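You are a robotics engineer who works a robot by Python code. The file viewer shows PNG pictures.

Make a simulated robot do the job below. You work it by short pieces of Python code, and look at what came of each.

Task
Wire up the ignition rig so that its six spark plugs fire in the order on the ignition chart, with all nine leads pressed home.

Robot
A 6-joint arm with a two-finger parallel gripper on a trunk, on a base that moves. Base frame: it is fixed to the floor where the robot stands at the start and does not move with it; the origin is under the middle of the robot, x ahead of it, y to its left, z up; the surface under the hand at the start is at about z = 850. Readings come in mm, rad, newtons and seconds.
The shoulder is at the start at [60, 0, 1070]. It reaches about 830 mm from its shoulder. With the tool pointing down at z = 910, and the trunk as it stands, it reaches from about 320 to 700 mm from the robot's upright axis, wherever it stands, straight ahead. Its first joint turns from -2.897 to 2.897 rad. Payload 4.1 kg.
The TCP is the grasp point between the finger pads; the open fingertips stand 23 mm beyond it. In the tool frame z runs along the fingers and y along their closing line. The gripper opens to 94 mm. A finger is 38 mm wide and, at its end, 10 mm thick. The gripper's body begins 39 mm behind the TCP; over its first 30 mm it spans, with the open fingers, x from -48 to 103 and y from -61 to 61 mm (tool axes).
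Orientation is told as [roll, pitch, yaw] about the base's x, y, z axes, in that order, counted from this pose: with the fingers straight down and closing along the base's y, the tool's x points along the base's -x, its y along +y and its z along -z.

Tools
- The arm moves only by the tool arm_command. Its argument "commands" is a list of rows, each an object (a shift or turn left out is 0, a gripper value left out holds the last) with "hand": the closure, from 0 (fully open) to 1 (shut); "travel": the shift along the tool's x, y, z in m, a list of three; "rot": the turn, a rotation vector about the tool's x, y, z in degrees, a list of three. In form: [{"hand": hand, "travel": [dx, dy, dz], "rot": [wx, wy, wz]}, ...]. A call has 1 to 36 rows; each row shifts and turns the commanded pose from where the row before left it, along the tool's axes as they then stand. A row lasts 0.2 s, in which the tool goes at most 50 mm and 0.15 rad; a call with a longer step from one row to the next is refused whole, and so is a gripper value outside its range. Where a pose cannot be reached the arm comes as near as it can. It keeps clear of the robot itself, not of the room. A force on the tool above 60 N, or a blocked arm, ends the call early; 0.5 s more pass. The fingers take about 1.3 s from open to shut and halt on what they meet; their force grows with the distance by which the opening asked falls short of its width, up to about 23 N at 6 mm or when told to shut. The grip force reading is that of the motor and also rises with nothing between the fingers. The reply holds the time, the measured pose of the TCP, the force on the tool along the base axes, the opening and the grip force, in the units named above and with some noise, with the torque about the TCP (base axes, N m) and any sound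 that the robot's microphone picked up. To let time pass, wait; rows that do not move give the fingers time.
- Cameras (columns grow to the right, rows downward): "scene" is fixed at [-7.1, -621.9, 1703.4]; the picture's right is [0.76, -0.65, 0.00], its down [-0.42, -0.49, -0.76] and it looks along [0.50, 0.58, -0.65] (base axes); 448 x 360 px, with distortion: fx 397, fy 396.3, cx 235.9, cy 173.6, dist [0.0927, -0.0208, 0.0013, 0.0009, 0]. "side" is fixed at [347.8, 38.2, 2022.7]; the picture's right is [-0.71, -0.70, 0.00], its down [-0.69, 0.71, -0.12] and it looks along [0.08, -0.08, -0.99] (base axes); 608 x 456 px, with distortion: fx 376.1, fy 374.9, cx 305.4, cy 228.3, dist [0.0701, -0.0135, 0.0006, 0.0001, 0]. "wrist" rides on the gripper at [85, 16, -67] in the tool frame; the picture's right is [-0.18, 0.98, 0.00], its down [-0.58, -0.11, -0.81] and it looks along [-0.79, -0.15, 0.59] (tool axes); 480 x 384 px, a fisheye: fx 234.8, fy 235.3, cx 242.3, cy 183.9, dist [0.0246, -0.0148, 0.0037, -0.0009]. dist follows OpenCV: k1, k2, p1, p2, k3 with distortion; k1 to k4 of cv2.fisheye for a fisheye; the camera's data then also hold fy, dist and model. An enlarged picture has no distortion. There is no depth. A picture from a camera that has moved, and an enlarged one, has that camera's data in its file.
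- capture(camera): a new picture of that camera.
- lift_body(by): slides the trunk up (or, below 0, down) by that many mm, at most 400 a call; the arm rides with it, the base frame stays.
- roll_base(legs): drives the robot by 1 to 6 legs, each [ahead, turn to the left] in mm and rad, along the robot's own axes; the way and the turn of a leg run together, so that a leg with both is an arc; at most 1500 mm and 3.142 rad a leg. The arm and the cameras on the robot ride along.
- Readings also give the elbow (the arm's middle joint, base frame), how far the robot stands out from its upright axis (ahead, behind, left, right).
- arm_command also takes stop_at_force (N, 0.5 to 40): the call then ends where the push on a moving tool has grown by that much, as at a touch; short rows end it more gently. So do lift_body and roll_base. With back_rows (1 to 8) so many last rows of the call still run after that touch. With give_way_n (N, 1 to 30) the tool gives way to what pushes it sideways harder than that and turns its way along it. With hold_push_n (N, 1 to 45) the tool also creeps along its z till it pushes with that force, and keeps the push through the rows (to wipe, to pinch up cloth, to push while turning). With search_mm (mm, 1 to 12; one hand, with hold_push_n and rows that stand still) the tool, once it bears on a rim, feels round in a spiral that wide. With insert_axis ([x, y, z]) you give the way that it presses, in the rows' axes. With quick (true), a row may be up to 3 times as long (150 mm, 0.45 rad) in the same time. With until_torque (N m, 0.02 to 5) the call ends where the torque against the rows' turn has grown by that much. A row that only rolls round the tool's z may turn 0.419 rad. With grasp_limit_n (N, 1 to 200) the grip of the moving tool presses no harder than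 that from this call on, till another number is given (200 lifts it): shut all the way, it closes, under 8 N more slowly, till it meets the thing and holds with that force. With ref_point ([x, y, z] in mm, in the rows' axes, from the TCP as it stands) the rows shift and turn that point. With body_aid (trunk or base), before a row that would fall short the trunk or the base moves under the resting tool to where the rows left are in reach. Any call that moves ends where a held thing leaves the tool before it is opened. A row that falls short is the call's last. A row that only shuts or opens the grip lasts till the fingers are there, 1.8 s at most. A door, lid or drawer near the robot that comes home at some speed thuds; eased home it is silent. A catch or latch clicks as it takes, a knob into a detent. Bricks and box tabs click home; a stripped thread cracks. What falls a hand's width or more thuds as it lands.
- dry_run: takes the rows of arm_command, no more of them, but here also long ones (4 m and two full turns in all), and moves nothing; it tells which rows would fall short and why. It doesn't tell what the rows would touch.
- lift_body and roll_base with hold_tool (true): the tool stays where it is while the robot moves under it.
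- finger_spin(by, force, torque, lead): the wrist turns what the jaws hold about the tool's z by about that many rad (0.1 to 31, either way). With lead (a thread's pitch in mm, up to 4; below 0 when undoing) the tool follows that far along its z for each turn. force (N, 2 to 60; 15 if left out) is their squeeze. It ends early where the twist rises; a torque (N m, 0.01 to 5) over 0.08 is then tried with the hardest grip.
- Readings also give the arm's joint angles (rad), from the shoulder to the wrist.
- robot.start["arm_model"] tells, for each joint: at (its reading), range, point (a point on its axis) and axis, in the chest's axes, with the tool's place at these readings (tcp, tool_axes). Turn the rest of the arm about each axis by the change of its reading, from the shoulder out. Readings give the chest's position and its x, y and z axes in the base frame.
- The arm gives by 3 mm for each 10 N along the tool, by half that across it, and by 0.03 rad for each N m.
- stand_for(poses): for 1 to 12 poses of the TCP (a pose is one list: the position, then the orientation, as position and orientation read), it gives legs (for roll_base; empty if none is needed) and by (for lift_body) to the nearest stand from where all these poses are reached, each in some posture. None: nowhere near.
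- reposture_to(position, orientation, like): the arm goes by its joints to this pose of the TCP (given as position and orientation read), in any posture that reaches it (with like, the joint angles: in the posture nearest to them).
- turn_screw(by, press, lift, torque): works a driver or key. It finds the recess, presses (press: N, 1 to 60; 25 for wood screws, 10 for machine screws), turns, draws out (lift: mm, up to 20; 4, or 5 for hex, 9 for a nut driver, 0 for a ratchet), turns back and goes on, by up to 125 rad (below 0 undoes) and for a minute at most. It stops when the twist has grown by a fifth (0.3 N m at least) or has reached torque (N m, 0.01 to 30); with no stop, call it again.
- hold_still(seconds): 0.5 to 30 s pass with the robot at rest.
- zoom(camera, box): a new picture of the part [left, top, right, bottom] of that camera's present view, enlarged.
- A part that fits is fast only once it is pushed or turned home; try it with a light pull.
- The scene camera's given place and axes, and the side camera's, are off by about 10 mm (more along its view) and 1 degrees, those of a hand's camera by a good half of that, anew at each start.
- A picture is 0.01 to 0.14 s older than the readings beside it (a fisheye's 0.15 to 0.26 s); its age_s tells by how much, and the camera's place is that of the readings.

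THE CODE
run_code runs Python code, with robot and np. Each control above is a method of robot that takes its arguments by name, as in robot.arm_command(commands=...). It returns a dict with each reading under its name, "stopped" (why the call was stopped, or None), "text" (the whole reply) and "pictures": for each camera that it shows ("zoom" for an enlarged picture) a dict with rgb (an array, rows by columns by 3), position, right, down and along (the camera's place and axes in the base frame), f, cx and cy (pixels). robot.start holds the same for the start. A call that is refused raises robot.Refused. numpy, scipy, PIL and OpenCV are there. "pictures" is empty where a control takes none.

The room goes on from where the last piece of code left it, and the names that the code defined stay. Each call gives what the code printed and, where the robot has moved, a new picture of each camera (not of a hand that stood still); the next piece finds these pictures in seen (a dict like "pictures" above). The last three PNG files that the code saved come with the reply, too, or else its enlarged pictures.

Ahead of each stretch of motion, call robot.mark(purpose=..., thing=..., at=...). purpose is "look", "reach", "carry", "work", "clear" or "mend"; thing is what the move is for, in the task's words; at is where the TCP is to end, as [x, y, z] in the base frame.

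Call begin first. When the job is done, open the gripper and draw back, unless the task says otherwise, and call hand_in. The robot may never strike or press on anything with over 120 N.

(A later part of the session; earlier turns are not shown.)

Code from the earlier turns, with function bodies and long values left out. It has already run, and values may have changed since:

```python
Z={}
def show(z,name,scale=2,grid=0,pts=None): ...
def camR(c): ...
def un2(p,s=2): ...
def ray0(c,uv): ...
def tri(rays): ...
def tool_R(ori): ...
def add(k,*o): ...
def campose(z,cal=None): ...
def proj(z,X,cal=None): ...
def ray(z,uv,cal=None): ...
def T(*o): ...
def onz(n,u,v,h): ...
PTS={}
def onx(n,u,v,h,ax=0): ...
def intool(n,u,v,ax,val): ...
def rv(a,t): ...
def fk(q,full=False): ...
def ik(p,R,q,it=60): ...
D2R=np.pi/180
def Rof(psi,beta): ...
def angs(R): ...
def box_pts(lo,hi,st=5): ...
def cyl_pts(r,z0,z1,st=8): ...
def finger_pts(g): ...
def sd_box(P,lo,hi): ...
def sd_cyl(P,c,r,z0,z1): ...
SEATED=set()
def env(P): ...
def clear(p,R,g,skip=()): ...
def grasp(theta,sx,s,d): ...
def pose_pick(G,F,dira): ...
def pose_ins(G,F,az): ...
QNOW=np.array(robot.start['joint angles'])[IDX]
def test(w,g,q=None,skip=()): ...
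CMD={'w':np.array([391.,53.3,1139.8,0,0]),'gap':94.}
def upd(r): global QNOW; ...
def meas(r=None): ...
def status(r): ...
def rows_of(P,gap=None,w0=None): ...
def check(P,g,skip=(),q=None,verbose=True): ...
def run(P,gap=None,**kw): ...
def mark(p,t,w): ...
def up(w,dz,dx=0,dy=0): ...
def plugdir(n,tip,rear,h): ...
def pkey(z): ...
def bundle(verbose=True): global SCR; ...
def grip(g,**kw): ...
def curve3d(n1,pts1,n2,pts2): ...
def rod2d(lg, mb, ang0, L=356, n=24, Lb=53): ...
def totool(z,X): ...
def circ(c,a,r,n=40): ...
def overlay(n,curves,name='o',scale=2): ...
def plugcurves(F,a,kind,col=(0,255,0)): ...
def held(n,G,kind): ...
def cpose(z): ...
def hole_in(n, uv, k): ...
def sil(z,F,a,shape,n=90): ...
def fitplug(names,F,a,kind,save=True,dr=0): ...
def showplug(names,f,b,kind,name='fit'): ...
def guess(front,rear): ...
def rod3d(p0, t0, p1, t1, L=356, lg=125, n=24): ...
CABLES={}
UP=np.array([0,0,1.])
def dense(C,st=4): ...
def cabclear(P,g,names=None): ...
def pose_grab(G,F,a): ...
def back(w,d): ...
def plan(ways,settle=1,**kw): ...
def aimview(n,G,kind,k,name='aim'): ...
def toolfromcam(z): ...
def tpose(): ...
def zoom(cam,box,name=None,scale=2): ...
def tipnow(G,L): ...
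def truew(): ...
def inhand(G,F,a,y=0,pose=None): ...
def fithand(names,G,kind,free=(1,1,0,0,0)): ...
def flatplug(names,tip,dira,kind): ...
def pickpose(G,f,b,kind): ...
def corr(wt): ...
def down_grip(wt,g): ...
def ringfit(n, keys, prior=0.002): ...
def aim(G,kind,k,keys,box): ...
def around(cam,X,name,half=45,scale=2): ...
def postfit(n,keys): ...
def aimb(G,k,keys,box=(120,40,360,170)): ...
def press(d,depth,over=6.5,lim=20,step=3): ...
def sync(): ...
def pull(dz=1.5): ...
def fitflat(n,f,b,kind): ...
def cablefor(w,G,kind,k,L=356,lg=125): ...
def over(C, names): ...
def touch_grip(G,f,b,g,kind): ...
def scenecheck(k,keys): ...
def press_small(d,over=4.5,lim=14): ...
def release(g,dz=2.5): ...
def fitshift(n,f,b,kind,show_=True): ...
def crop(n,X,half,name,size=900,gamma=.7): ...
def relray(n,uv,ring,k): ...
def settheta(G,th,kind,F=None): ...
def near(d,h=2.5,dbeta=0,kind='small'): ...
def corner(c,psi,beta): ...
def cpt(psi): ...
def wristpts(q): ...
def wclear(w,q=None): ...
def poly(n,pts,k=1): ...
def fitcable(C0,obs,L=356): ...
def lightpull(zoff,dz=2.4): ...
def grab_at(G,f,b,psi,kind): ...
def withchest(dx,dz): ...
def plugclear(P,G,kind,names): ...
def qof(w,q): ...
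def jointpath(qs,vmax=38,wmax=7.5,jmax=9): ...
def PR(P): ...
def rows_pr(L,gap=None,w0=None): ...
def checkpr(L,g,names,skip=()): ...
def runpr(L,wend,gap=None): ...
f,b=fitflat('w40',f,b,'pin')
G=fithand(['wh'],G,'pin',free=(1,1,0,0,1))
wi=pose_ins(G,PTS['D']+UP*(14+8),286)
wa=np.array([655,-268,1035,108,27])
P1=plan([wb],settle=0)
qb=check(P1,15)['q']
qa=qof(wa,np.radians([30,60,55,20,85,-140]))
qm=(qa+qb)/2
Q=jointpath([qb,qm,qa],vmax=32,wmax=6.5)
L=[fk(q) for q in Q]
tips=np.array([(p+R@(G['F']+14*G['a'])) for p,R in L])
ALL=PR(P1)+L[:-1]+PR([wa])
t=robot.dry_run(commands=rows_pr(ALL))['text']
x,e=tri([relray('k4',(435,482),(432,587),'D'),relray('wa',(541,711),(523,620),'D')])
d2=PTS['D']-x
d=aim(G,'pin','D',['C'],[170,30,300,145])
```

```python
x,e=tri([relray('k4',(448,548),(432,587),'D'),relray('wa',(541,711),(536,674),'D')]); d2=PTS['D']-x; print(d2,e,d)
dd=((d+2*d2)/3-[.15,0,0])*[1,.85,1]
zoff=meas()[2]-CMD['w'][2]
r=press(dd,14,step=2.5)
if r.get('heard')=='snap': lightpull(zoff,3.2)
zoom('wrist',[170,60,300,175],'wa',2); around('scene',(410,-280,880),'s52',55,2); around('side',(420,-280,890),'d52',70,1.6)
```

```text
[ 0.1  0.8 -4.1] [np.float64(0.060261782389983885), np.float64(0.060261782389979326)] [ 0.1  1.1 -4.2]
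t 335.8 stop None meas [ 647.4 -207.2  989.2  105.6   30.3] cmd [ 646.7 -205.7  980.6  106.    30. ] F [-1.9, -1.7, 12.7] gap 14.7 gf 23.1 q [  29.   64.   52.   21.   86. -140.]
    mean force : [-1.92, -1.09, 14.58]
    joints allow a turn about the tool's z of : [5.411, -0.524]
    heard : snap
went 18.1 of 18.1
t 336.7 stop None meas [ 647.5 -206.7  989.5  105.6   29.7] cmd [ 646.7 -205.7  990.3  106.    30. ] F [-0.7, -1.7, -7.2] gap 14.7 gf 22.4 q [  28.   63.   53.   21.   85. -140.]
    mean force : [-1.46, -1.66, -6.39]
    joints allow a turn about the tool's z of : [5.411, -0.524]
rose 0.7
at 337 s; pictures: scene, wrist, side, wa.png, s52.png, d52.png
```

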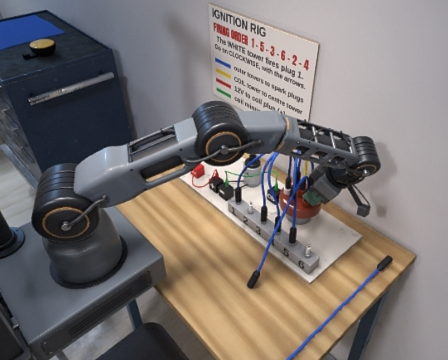

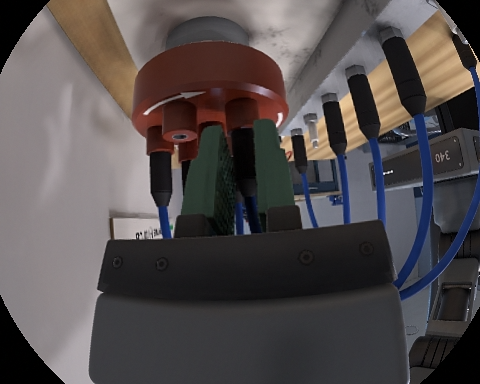

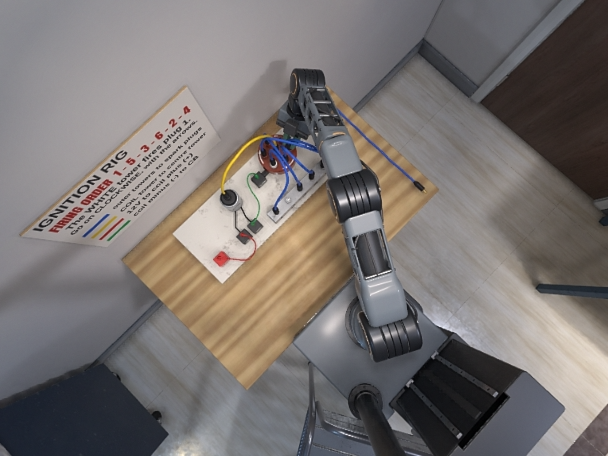

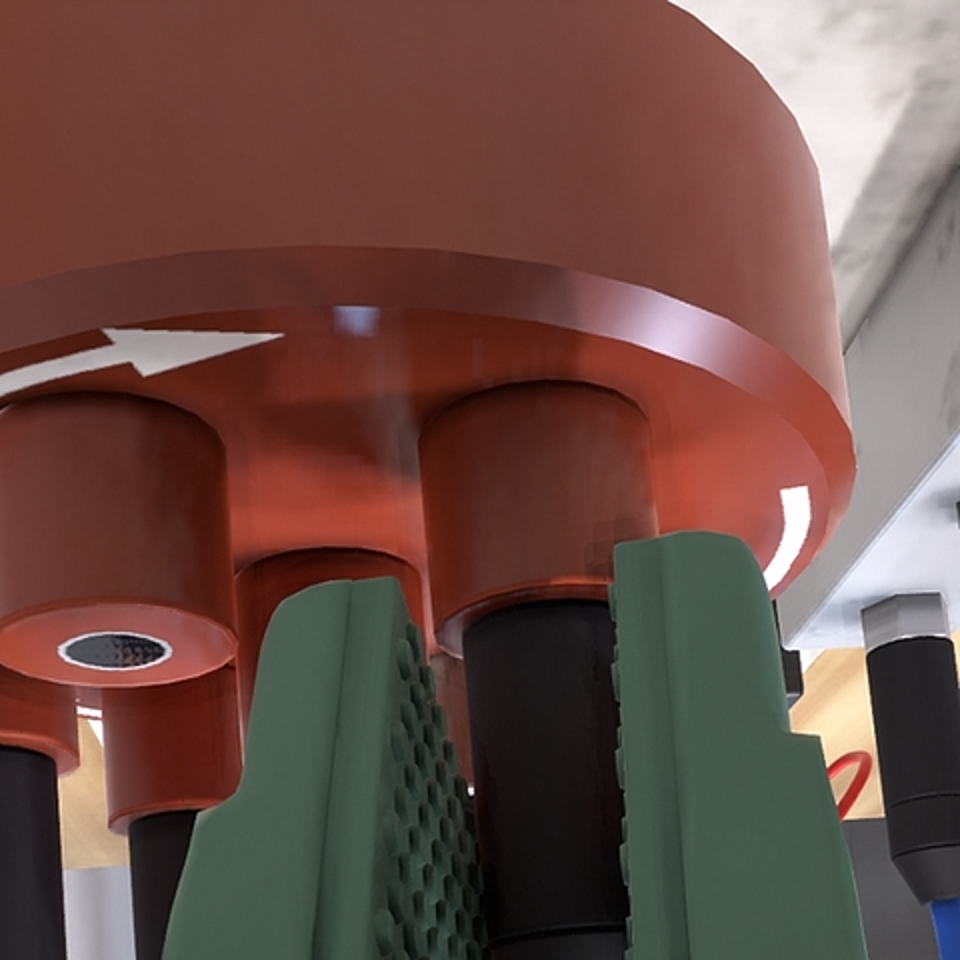

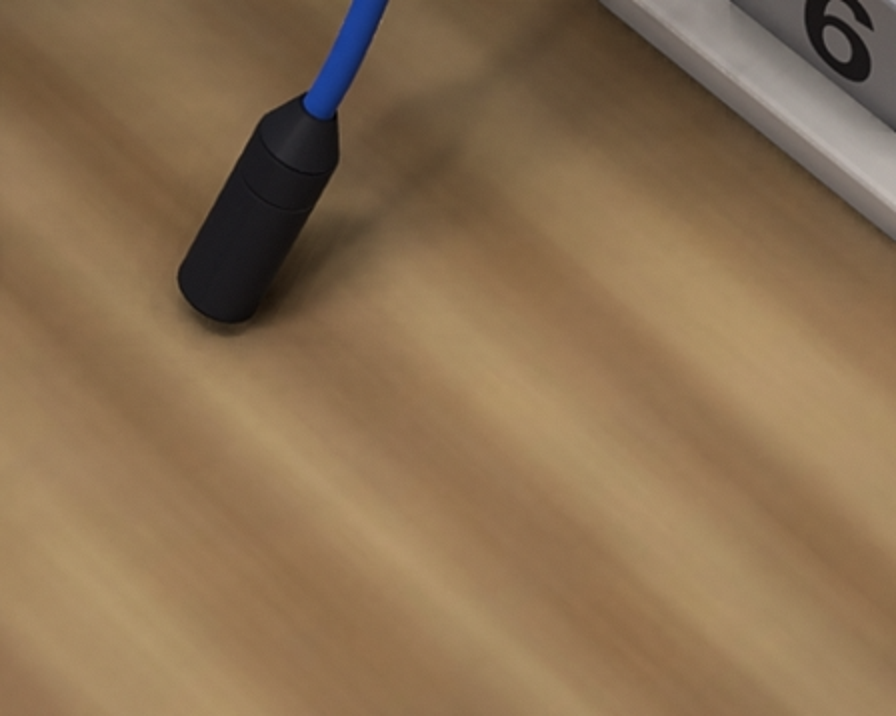

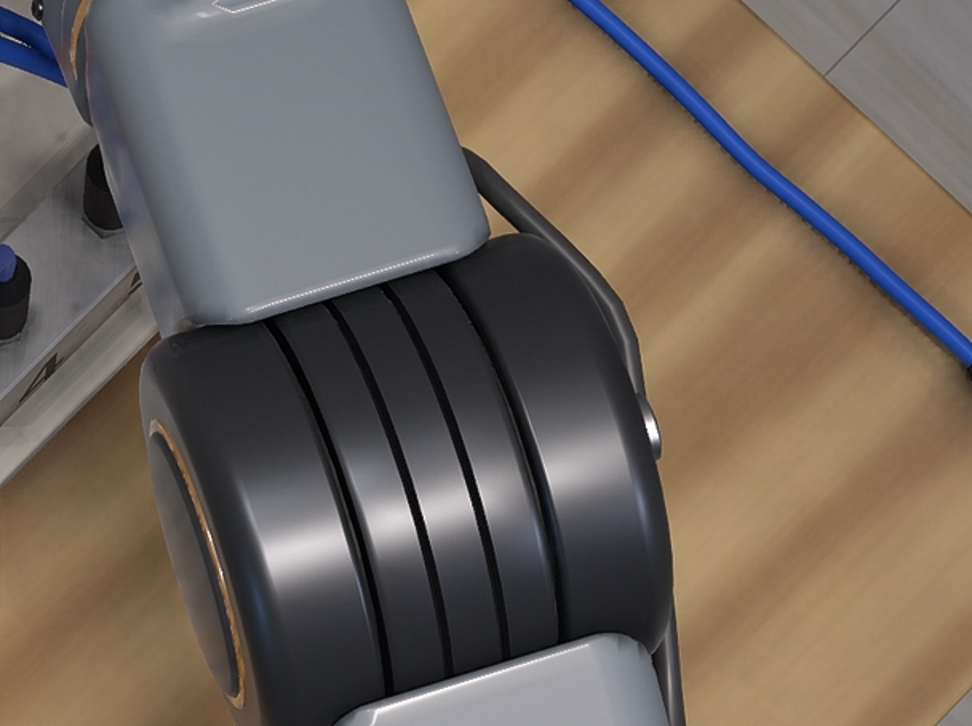

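```python
SEATED.add('D')
fb=onz('s52',217,295,856); print(fb)
bb=np.array([-.55,-.1,-.83]); bb/=np.linalg.norm(bb)
CABLES['D']=rod3d(PTS['D']+UP*38,UP,fb-bb*52,-bb); print(CABLES['D'][::3].round().tolist())
w0=up(CMD['w'],-2.5)
ways=[back(w0,38),np.array([635,-280,1055,98,20]),np.array([520,-335,1050,68,10]),np.array([400,-310,1010,32,2])]
P=plan(ways,w0=w0,settle=0); c=check(P,22,skip=('D',)); cabclear(P,22,['A','D','Y'])
if c['ok']:
    mark('clear','blue lead for plug 2, tower plug',ways[0])
    release(22,-2.8)
    P=plan(ways,settle=0); r=run(P[:3],gap=22)
    mark('reach','blue lead for plug 2, boot',[fb[0],fb[1],895])
    r=run(P[3:],gap=28)
    around('scene',fb+[10,0,20],'s52',50,2); around('wrist',fb+[10,0,20],'w52',50,2); around('side',fb+[10,0,20],'d52',60,1)
```

```text
[ 398.4 -227.3  856. ]
[[640.0, -188.0, 996.0], [627.0, -190.0, 1038.0], [594.0, -194.0, 1067.0], [551.0, -201.0, 1071.0], [512.0, -207.0, 1053.0], [483.0, -212.0, 1020.0], [463.0, -215.0, 980.0], [447.0, -218.0, 939.0], [427.0, -222.0, 899.0]]
rows 15 ikerr 0.000 limit margin [114.  54.  32. 143.  23.  32.] max dq 8 min|q6| 40 qend [ 50.  25. 115.   3.  40. -84.] clear [(15.5, 'finger', 'M', 0), (29.3, 'finger', 'M', 1), (53.0, 'wrist', 'wall', 2)]
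A [38, 39, 52, 64, 63, 64, 70, 80, 88, 97, 106, 112, 119, 124, 126]
Y [24, 32, 60, 88, 113, 137, 158, 176, 190, 202, 215, 227, 239, 247, 251]
D [4, 8, 34, 58, 78, 87, 92, 95, 92, 89, 87, 86, 84, 83, 82]
t 337.1 stop None meas [ 647.5 -206.7  989.6  105.6   29.7] cmd [ 646.7 -205.7  987.5  106.    30. ] F [-1.0, -3.0, -2.1] gap 14.7 gf 23.3 q [  28.   63.   53.   21.   85. -140.]
    joints allow a turn about the tool's z of : [5.411, -0.524]
t 337.9 stop None meas [ 648.4 -205.1  991.1  105.7   29.9] cmd [ 646.7 -205.7  987.5  106.    30. ] F [0.4, -0.7, 0.1] gap 21.5 gf 0.1 q [  28.   63.   53.   21.   85. -140.]
    mean force : [-0.85, -1.16, -1.18]
    joints allow a turn about the tool's z of : [5.411, -0.524]
t 339.1 stop None meas [ 644.5 -254.  1043.8  103.2   26. ] cmd [ 646.4 -252.5 1043.3  103.2   25.7] F [-0.1, 0.0, -0.6] gap 21.5 gf 0.0 q [  32.   62.   46.   18.   91. -138.]
    joints allow a turn about the tool's z of : [5.411, -0.524]
t 342.1 stop None meas [ 399.5 -311.6 1010.6   32.1    1.9] cmd [ 400. -310. 1010.   32.    2.] F [0.1, 0.5, 0.0] gap 27.6 gf 0.0 q [ 50.  25. 115.   3.  40. -84.]
    joints allow a turn about the tool's z of : [4.363, -1.396]
at 342 s; pictures: scene, wrist, side, s52.png, w52.png, d52.png
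```

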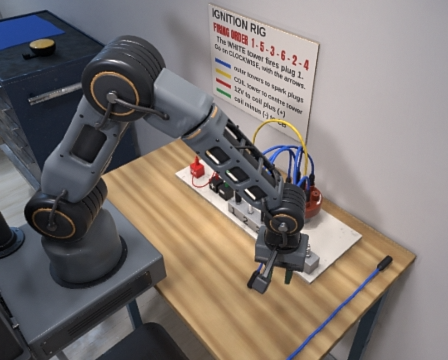

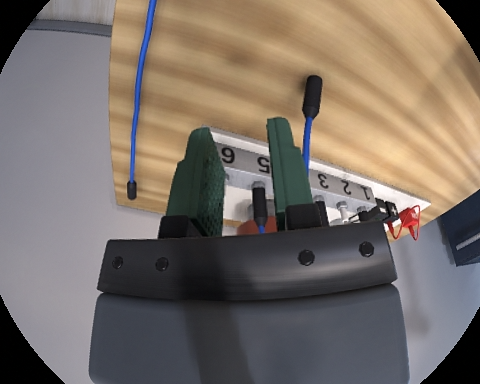

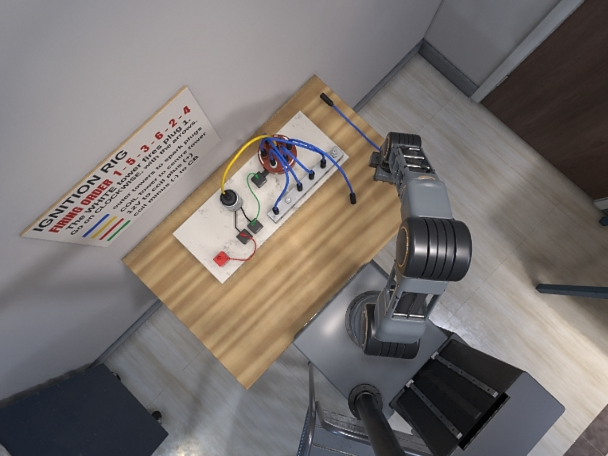

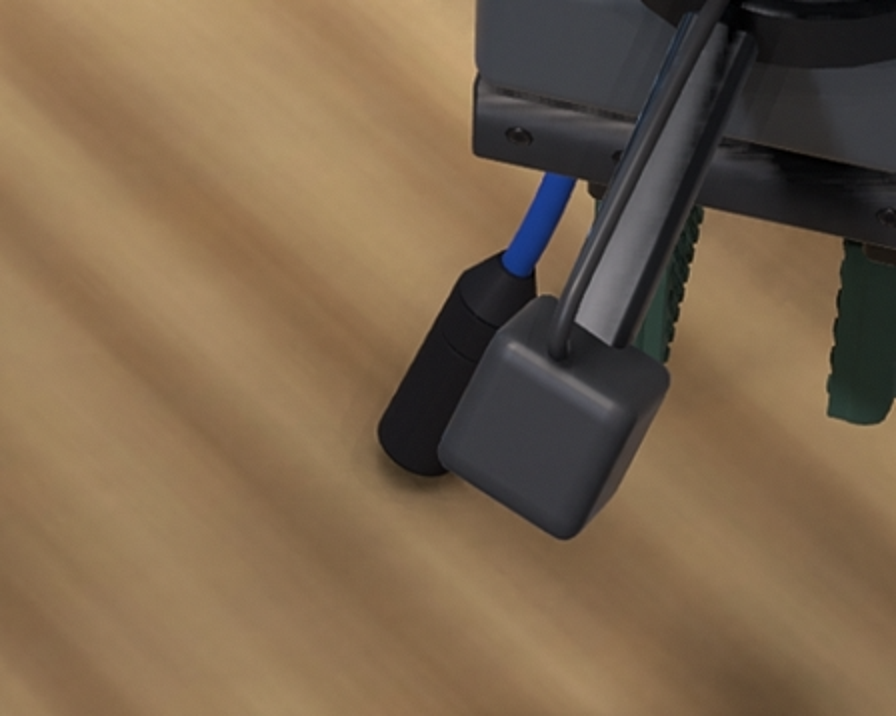

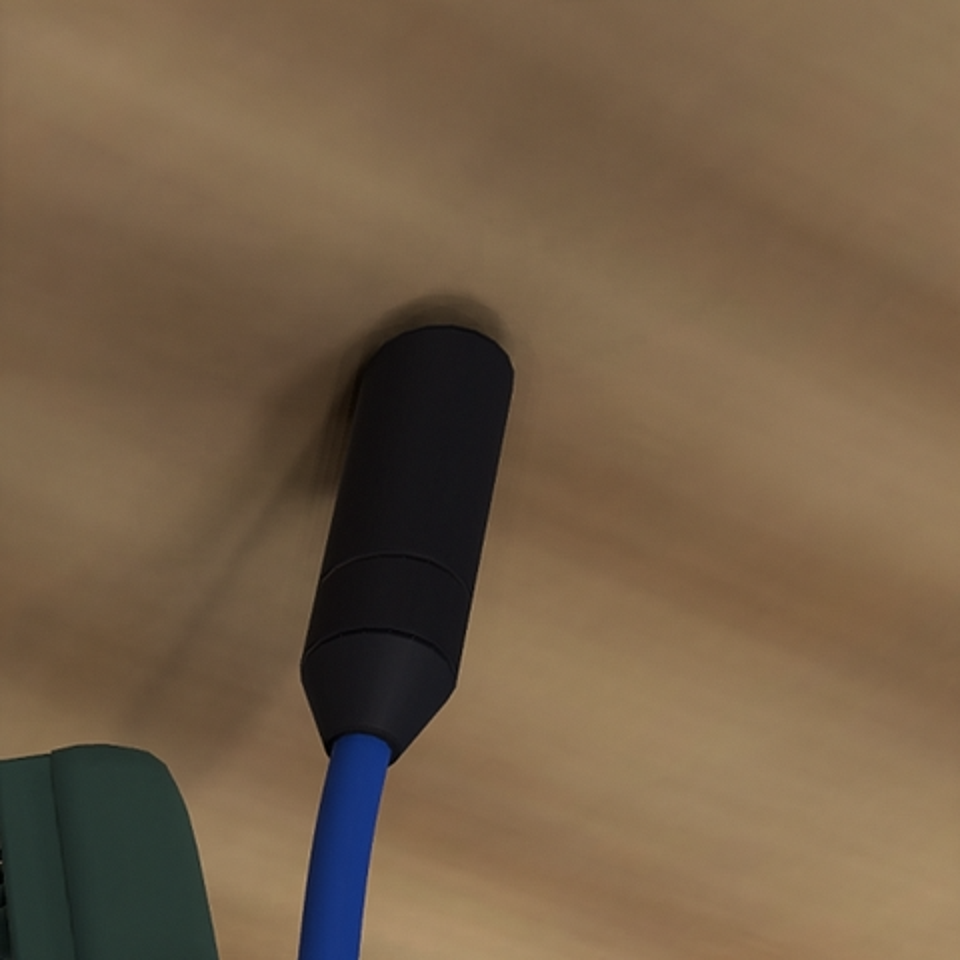

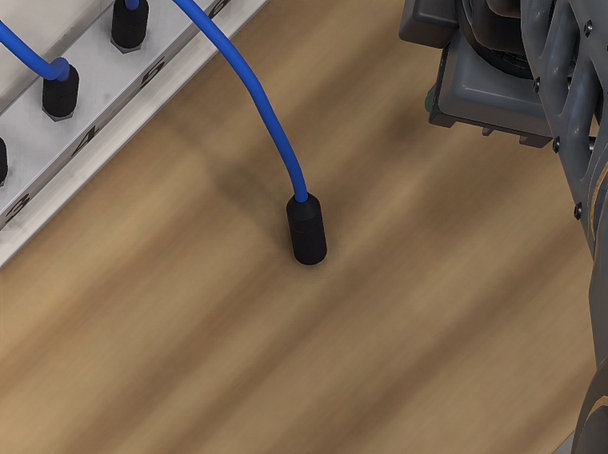

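```python
import inspect
show(Z['s52'],'s52',2); show(Z['w52'],'w52',2); show(Z['d52'],'d52',2)
```

```text
at 342 s; pictures: s52.png, w52.png, d52.png
```

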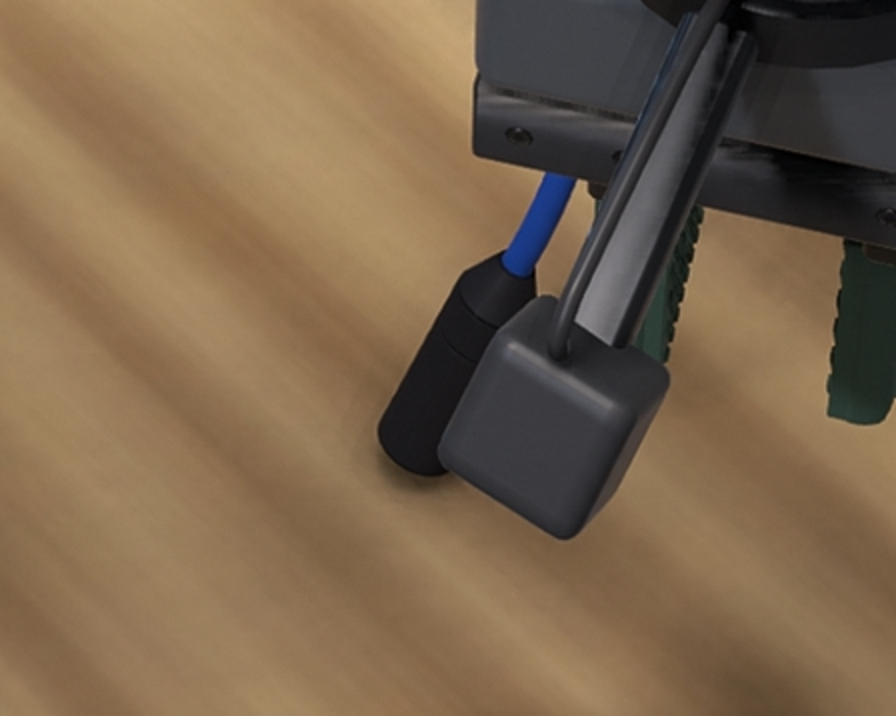

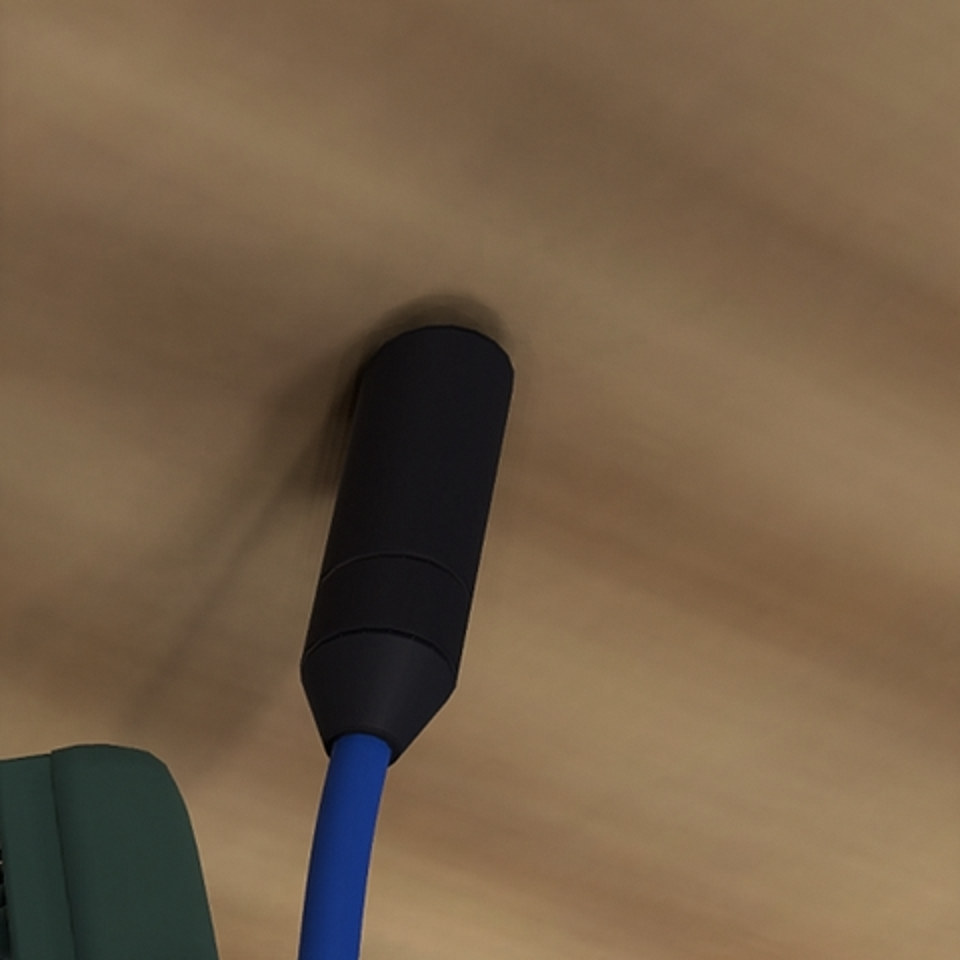

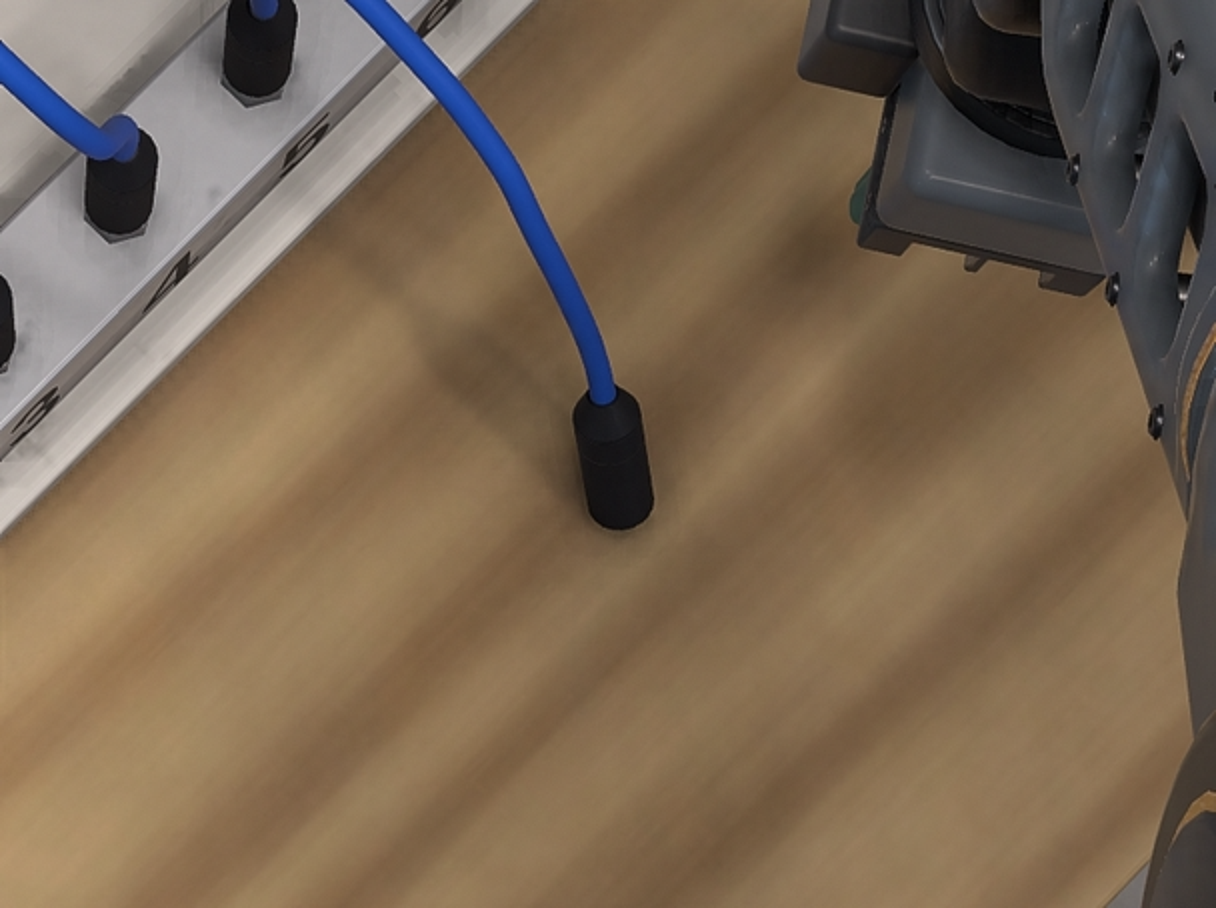

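```python
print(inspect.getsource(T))
f,b=guess([('s52',(417,447)),('w52',(438,372)),('d52',(620,504))],[('s52',(518,265)),('w52',(362,750)),('d52',(602,394))])
f,b=fitplug(['s52','w52','d52'],f,b,'boot')
around('scene',np.array([560,-170,980.]),'ov1',260)
around('side',np.array([560,-170,980.]),'ov2',260)
```

```text
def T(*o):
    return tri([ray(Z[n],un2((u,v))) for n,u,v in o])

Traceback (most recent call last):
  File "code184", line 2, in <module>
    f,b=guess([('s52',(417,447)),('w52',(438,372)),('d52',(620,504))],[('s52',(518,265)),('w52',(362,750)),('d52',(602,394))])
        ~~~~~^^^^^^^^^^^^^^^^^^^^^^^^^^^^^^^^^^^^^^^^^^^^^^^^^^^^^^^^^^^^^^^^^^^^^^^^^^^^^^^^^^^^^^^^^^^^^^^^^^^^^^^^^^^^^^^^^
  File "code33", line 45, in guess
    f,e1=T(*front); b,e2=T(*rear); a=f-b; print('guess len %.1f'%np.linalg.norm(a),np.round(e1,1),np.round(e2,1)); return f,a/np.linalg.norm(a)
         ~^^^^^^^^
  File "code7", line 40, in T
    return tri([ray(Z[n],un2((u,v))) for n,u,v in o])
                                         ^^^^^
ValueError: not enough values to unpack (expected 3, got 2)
at 342 s; pictures: none, as the robot has not moved
```

```python
f,b=guess([('s52',417,447),('w52',438,372),('d52',620,504)],[('s52',518,265),('w52',362,750),('d52',602,394)])
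f,b=fitplug(['s52','w52','d52'],f,b,'boot')
around('scene',np.array([560,-170,980.]),'ov1',260)
around('side',np.array([560,-170,980.]),'ov2',260)
```

```text
guess len 53.0 [0.3 0.6 0.4] [0.2 0.7 0.5]
F [ 401.  -225.6  852.6] dir 162.9 dip 65.2 moved [ 0.6 -0.5  1.  -0.3 -0.1] score 1.23
at 342 s; pictures: fit.png, ov1.png, ov2.png
```

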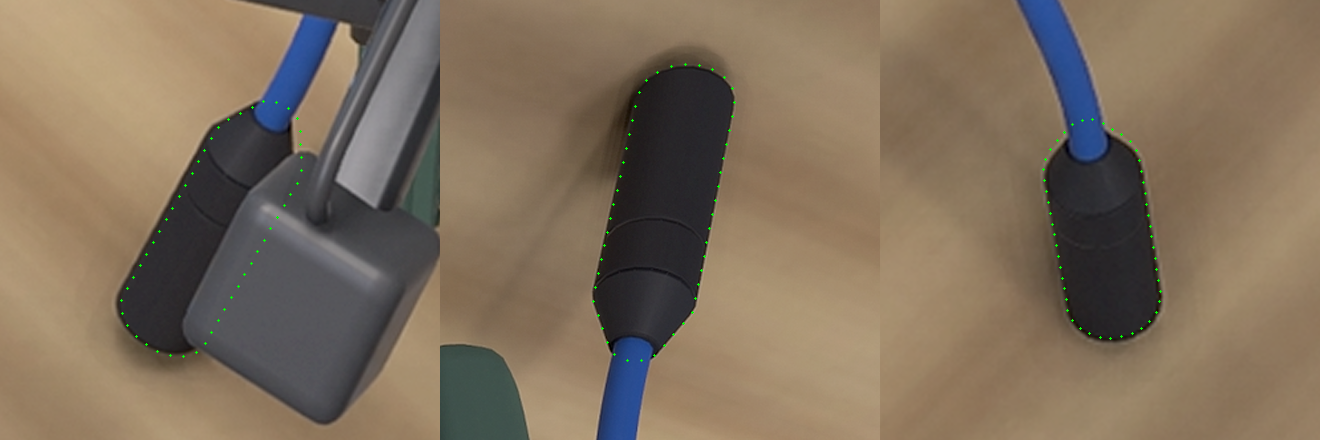

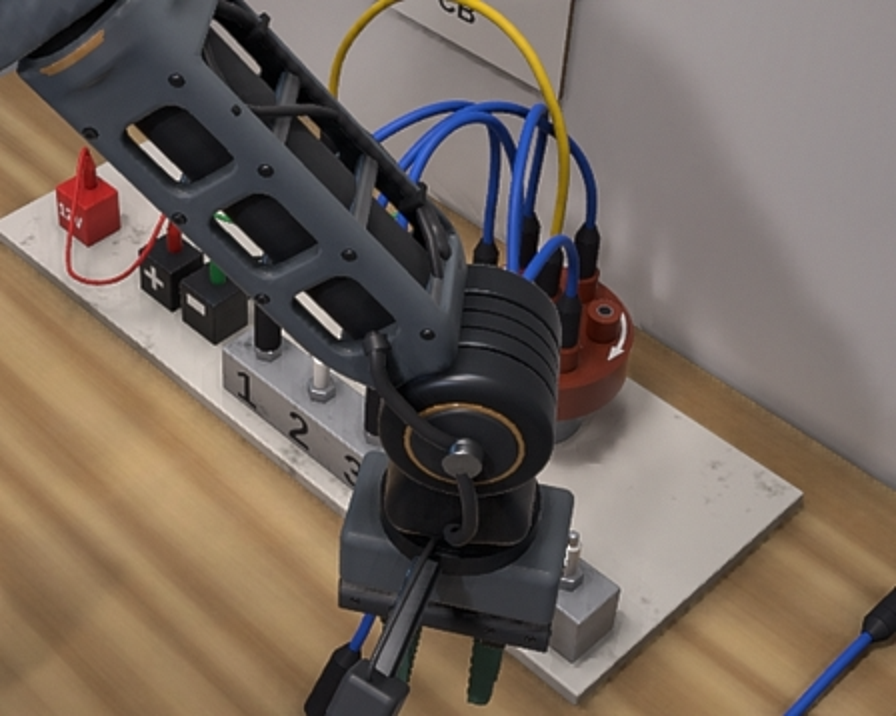

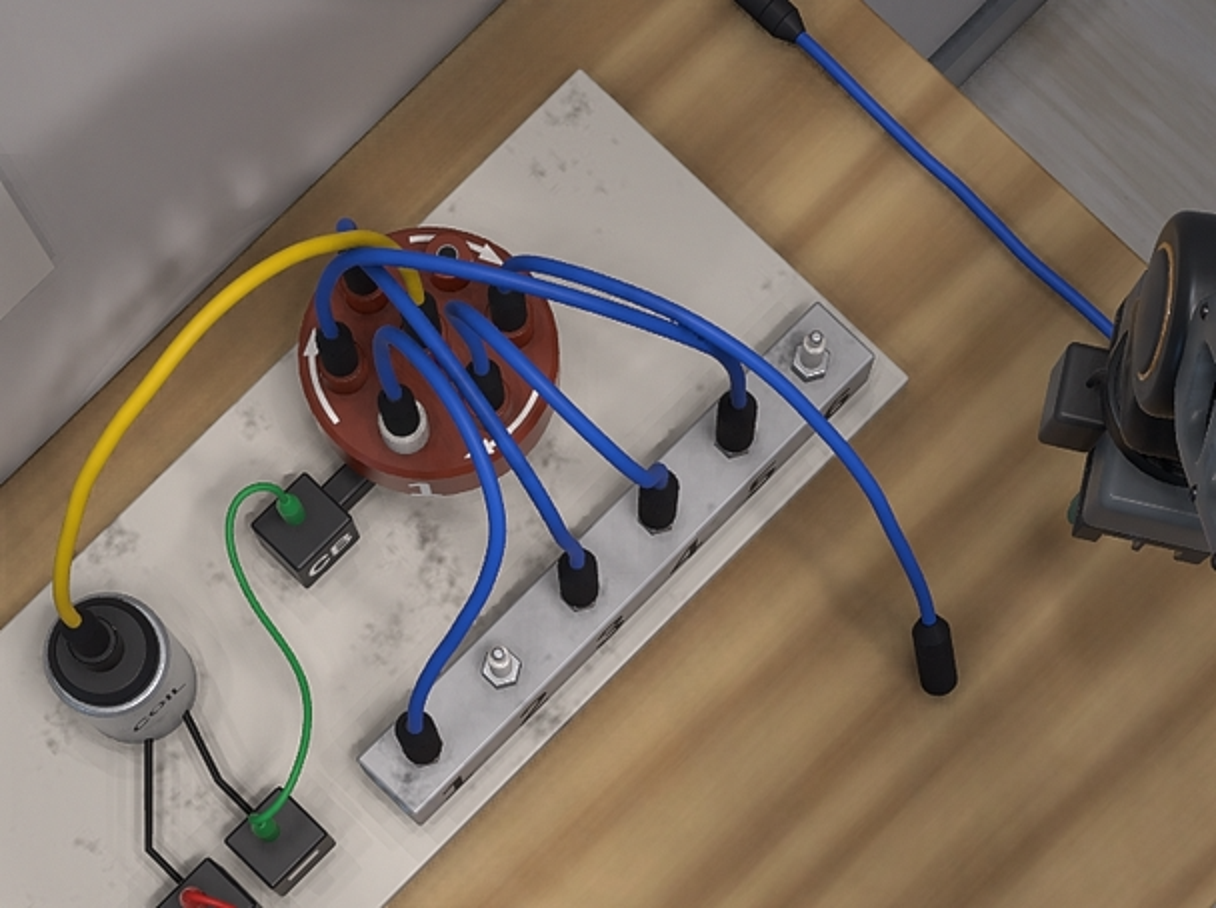

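```python
f[2]=850+8.5*np.cos(65*D2R)
G=grasp(32,1,27,10)
wg=pose_grab(G,f,b); print(wg, test(wg,28))
for psi in (-17,-5,5,15):
    w_,F_,a_=grab_at(G,f,b,psi,'boot'); print(psi,w_,test(w_,28),np.degrees(np.arccos(a_@b)))
CABLES['D']=rod3d(PTS['D']+UP*38,UP,f-b*52,-b)
print(CABLES['D'].round()[::2])
hv=back(wg,38)
P=plan([[385,-270,985,12,4],back(wg,60),hv]); check(P,28); cabclear(P,28,['D','A']); 
print(np.degrees(QNOW).round())
for az in (180,190,195,200,205,210):
    w_=pose_ins(G,PTS['P2']-UP*30.5,az); print(az,w_,test(w_,18,skip=('P2',)), wclear(w_))
```

```text
[ 399.8 -225.2  894.3  -17.1    7.2] ([42, 36, 130, 21, 8, -45], np.float64(0.0), [(19.1, 'finger', 'table'), (62.6, 'cam', 'platform'), (79.5, 'body', 'table'), (83.6, 'finger', 'board')])
-17 [ 399.8 -225.3  894.3  -17.     7.2] ([42, 36, 130, 21, 8, -46], np.float64(0.0), [(19.1, 'finger', 'table'), (62.7, 'cam', 'platform'), (79.5, 'body', 'table'), (83.6, 'finger', 'board')]) 0.03497366029066522
-5 [ 399.2 -227.6  894.2   -5.     7.7] ([43, 36, 130, 29, 10, -66], np.float64(0.0), [(18.9, 'finger', 'table'), (79.2, 'body', 'table'), (82.9, 'cam', 'platform'), (85.9, 'cam', 'table')]) 5.039939775373499
5 [ 398.8 -229.6  894.     5.     8.8] ([44, 36, 129, 37, 11, -85], np.float64(0.0), [(18.4, 'finger', 'table'), (78.3, 'body', 'table'), (83.4, 'cam', 'table'), (88.1, 'finger', 'board')]) 9.077767880917346
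15 [ 398.6 -231.8  893.6   15.    10.6] ([46, 37, 129, 44, 13, -104], np.float64(0.0), [(17.5, 'finger', 'table'), (76.8, 'body', 'table'), (79.5, 'cam', 'table'), (84.3, 'finger', 'board')]) 12.879760423477359
[[ 640. -188.  996.]
 [ 633. -191. 1024.]
 [ 617. -197. 1048.]
 [ 593. -206. 1063.]
 [ 566. -216. 1068.]
 [ 538. -225. 1063.]
 [ 513. -232. 1050.]
 [ 491. -237. 1031.]
 [ 472. -240. 1008.]
 [ 457. -240.  982.]
 [ 445. -238.  955.]
 [ 433. -236.  928.]
 [ 422. -232.  901.]]
rows 11 ikerr 0.000 limit margin [114.  90.  14. 151.  76.  89.] max dq 8 min|q6| 13 qend [ 42.  28. 132.  13.  13. -38.] clear [(56.9, 'finger', 'table', 9), (56.9, 'finger', 'table', 10), (61.4, 'cam', 'platform', 8)]
A [126, 125, 124, 122, 118, 114, 111, 108, 103, 100, 100]
D [58, 53, 47, 40, 34, 29, 27, 25, 17, 13, 13]
[ 50.  25. 115.   3.  40. -84.]
180 [523.5 -80.1 944.8   0.   32. ] ([15, 29, 135, 153, 18, -167], np.float64(0.0), [(14.7, 'finger', 'rail'), (18.8, 'finger', 'P1'), (19.0, 'finger', 'P3'), (25.7, 'body', 'P3')]) [(32.5, 'cabW'), (44.8, 'cabB'), (56.8, 'cabE'), (91.4, 'P3')]
190 [523.8 -83.3 944.8  10.   32. ] ([19, 30, 134, 130, 19, -156], np.float64(0.0), [(14.3, 'finger', 'rail'), (18.1, 'finger', 'P3'), (20.3, 'finger', 'P1'), (21.2, 'body', 'P3')]) [(34.6, 'cabW'), (38.1, 'cabB'), (46.2, 'cabE'), (86.6, 'P3')]
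195 [524.1 -84.8 944.8  15.   32. ] ([20, 30, 133, 119, 20, -152], np.float64(0.0), [(14.3, 'finger', 'rail'), (17.1, 'finger', 'P3'), (19.2, 'body', 'P3'), (21.1, 'finger', 'P1')]) [(34.4, 'cabB'), (35.2, 'cabW'), (40.7, 'cabE'), (84.2, 'P3')]
200 [524.6 -86.4 944.8  20.   32. ] ([21, 31, 132, 109, 22, -148], np.float64(0.0), [(14.3, 'finger', 'rail'), (15.8, 'finger', 'P3'), (16.8, 'body', 'P3'), (20.5, 'finger', 'P1')]) [(30.8, 'cabB'), (35.2, 'cabE'), (35.8, 'cabW'), (81.8, 'P3')]
205 [525.2 -87.8 944.8  25.   32. ] ([23, 31, 130, 100, 23, -144], np.float64(0.0), [(14.1, 'finger', 'P3'), (14.3, 'finger', 'rail'), (14.8, 'body', 'P3'), (20.2, 'finger', 'P1')]) [(27.3, 'cabB'), (29.5, 'cabE'), (36.4, 'cabW'), (79.6, 'P3')]
210 [525.9 -89.2 944.8  30.   32. ] ([24, 32, 129, 92, 25, -142], np.float64(0.0), [(12.1, 'finger', 'P3'), (12.5, 'body', 'P3'), (14.3, 'finger', 'rail'), (20.2, 'finger', 'P1')]) [(23.3, 'cabE'), (23.7, 'cabB'), (37.2, 'cabW'), (71.2, 'cabD')]
at 342 s; pictures: none, as the robot has not moved
```

```python
mark('reach','free boot of the lead for spark plug 2',wg)
P=plan([[392,-262,975,5,5],hv]); c=check(P,28); cabclear(P,28,['D'])
if c['ok']:
    run(P,gap=28)
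    zoom('wrist',[170,60,330,240],'w53',2); f2,b2=fitshift('w53',f,b,'boot')
```

```text
rows 10 ikerr 0.000 limit margin [114.  90.  15. 151.  76.  90.] max dq 7 min|q6| 13 qend [ 42.  28. 132.  13.  13. -38.] clear [(56.9, 'finger', 'table', 8), (56.9, 'finger', 'table', 9), (62.1, 'finger', 'table', 7)]
D [57, 51, 42, 33, 25, 18, 13, 12, 13, 13]
t 344.4 stop None meas [ 394.5 -224.6  932.   -17.2    6.9] cmd [ 395.2 -223.8  932.   -17.1    7.2] F [-0.4, -0.3, -0.1] gap 27.6 gf 0.0 q [ 42.  28. 132.  13.  14. -37.]
    joints allow a turn about the tool's z of : [3.665, -2.269]
shifted F [ 399.9 -225.6  853.6] dir 162.9 moved [-1.1  0.1 -0. ]
at 344 s; pictures: scene, wrist, side, w53.png, fit.png
```

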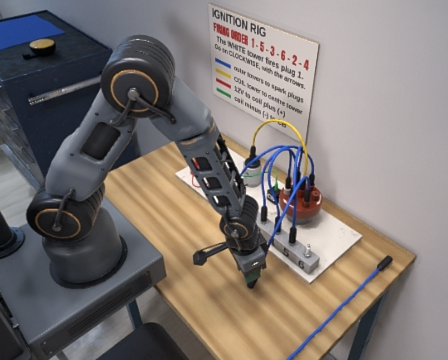

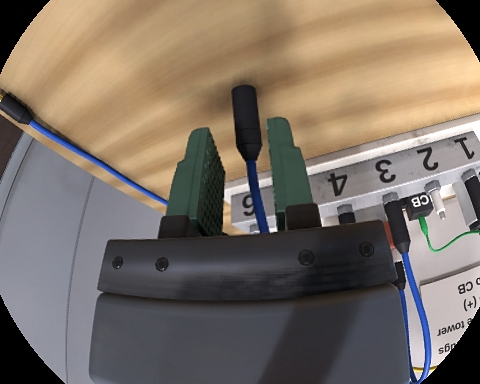

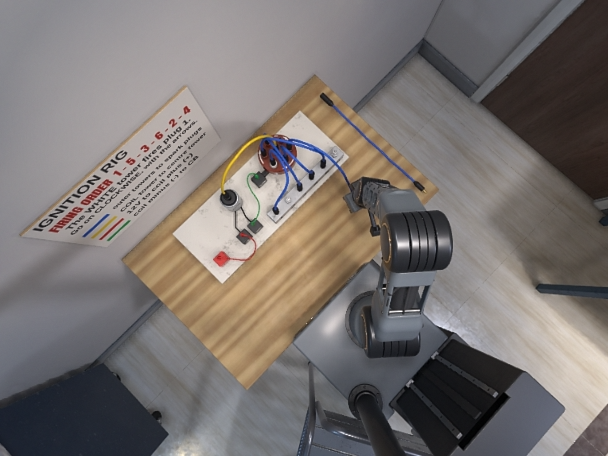

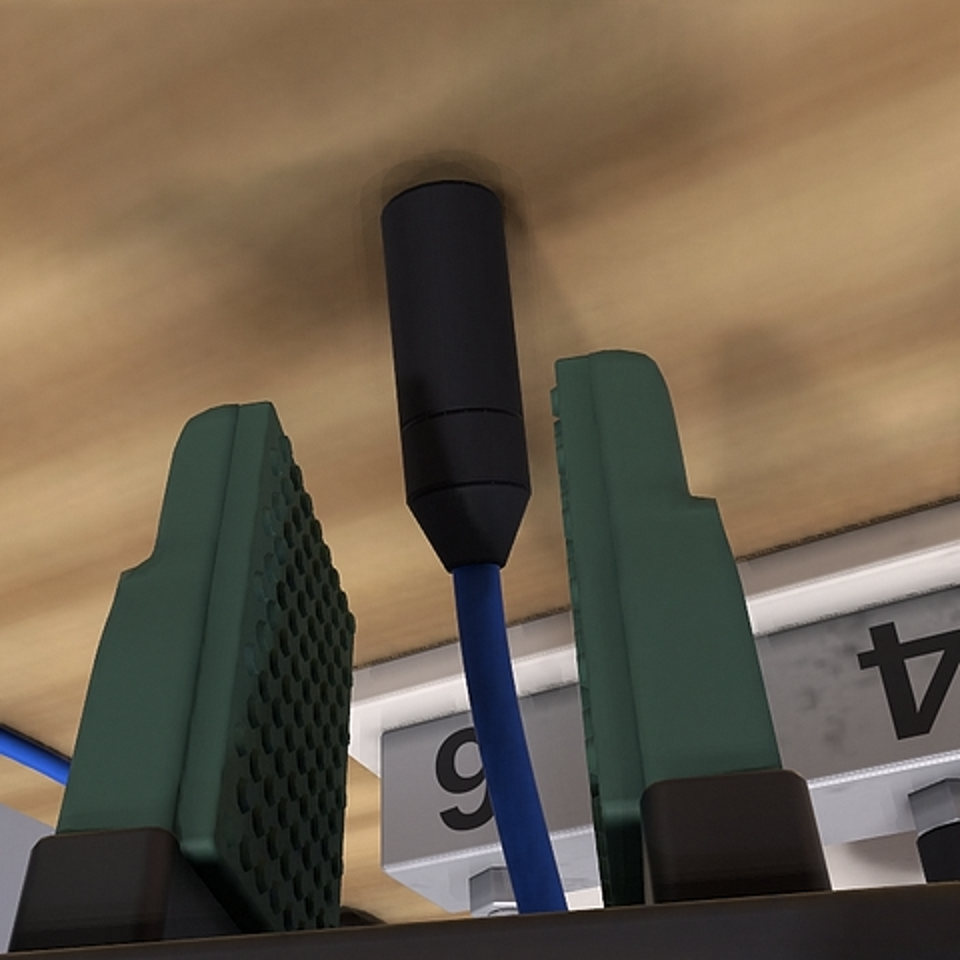

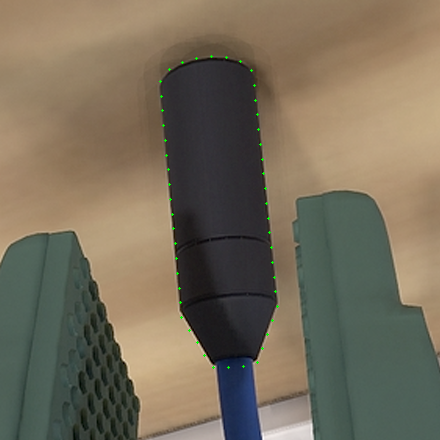

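```python
wg=pose_grab(G,f2,b2); down_grip(wg,28)
G=inhand(G,f2,b2,-.3); zoom('wrist',[190,80,310,220],'wh',0); G=fithand(['wh'],G,'boot',free=(1,1,0,1,0)); overlay('wh',held('wh',G,'boot'),'o1')
around('side',np.array([560,-170,980.]),'ov2',200); around('scene',np.array([540,-170,980.]),'ov1',220)
```

```text
t 345.7 stop None meas [ 400.8 -224.3  894.3  -17.     6.9] cmd [ 400.8 -224.8  893.8  -17.1    7.2] F [0.1, -0.1, 0.3] gap 27.6 gf 0.1 q [ 41.  36. 130.  19.   9. -43.]
    joints allow a turn about the tool's z of : [3.84, -2.269]
t 346.5 stop None meas [ 400.8 -224.3  894.5  -17.     6.9] cmd [ 400.8 -224.8  893.8  -17.1    7.2] F [1.2, -0.3, -0.5] gap 16.9 gf 22.7 q [ 41.  36. 130.  19.   9. -43.]
    mean force : [-0.06, 0.0, 0.27]
    joints allow a turn about the tool's z of : [3.84, -2.269]
off plane y -1.5, -0.2 deg
in hand F [ 5.7 -0.3 40.1] theta 31.7
in hand F [ 8.2  0.1 38.3] theta 40.7 moved [ 0.4  0.  -3.2]
at 347 s; pictures: scene, wrist, side, o1.png, ov2.png, ov1.png
```

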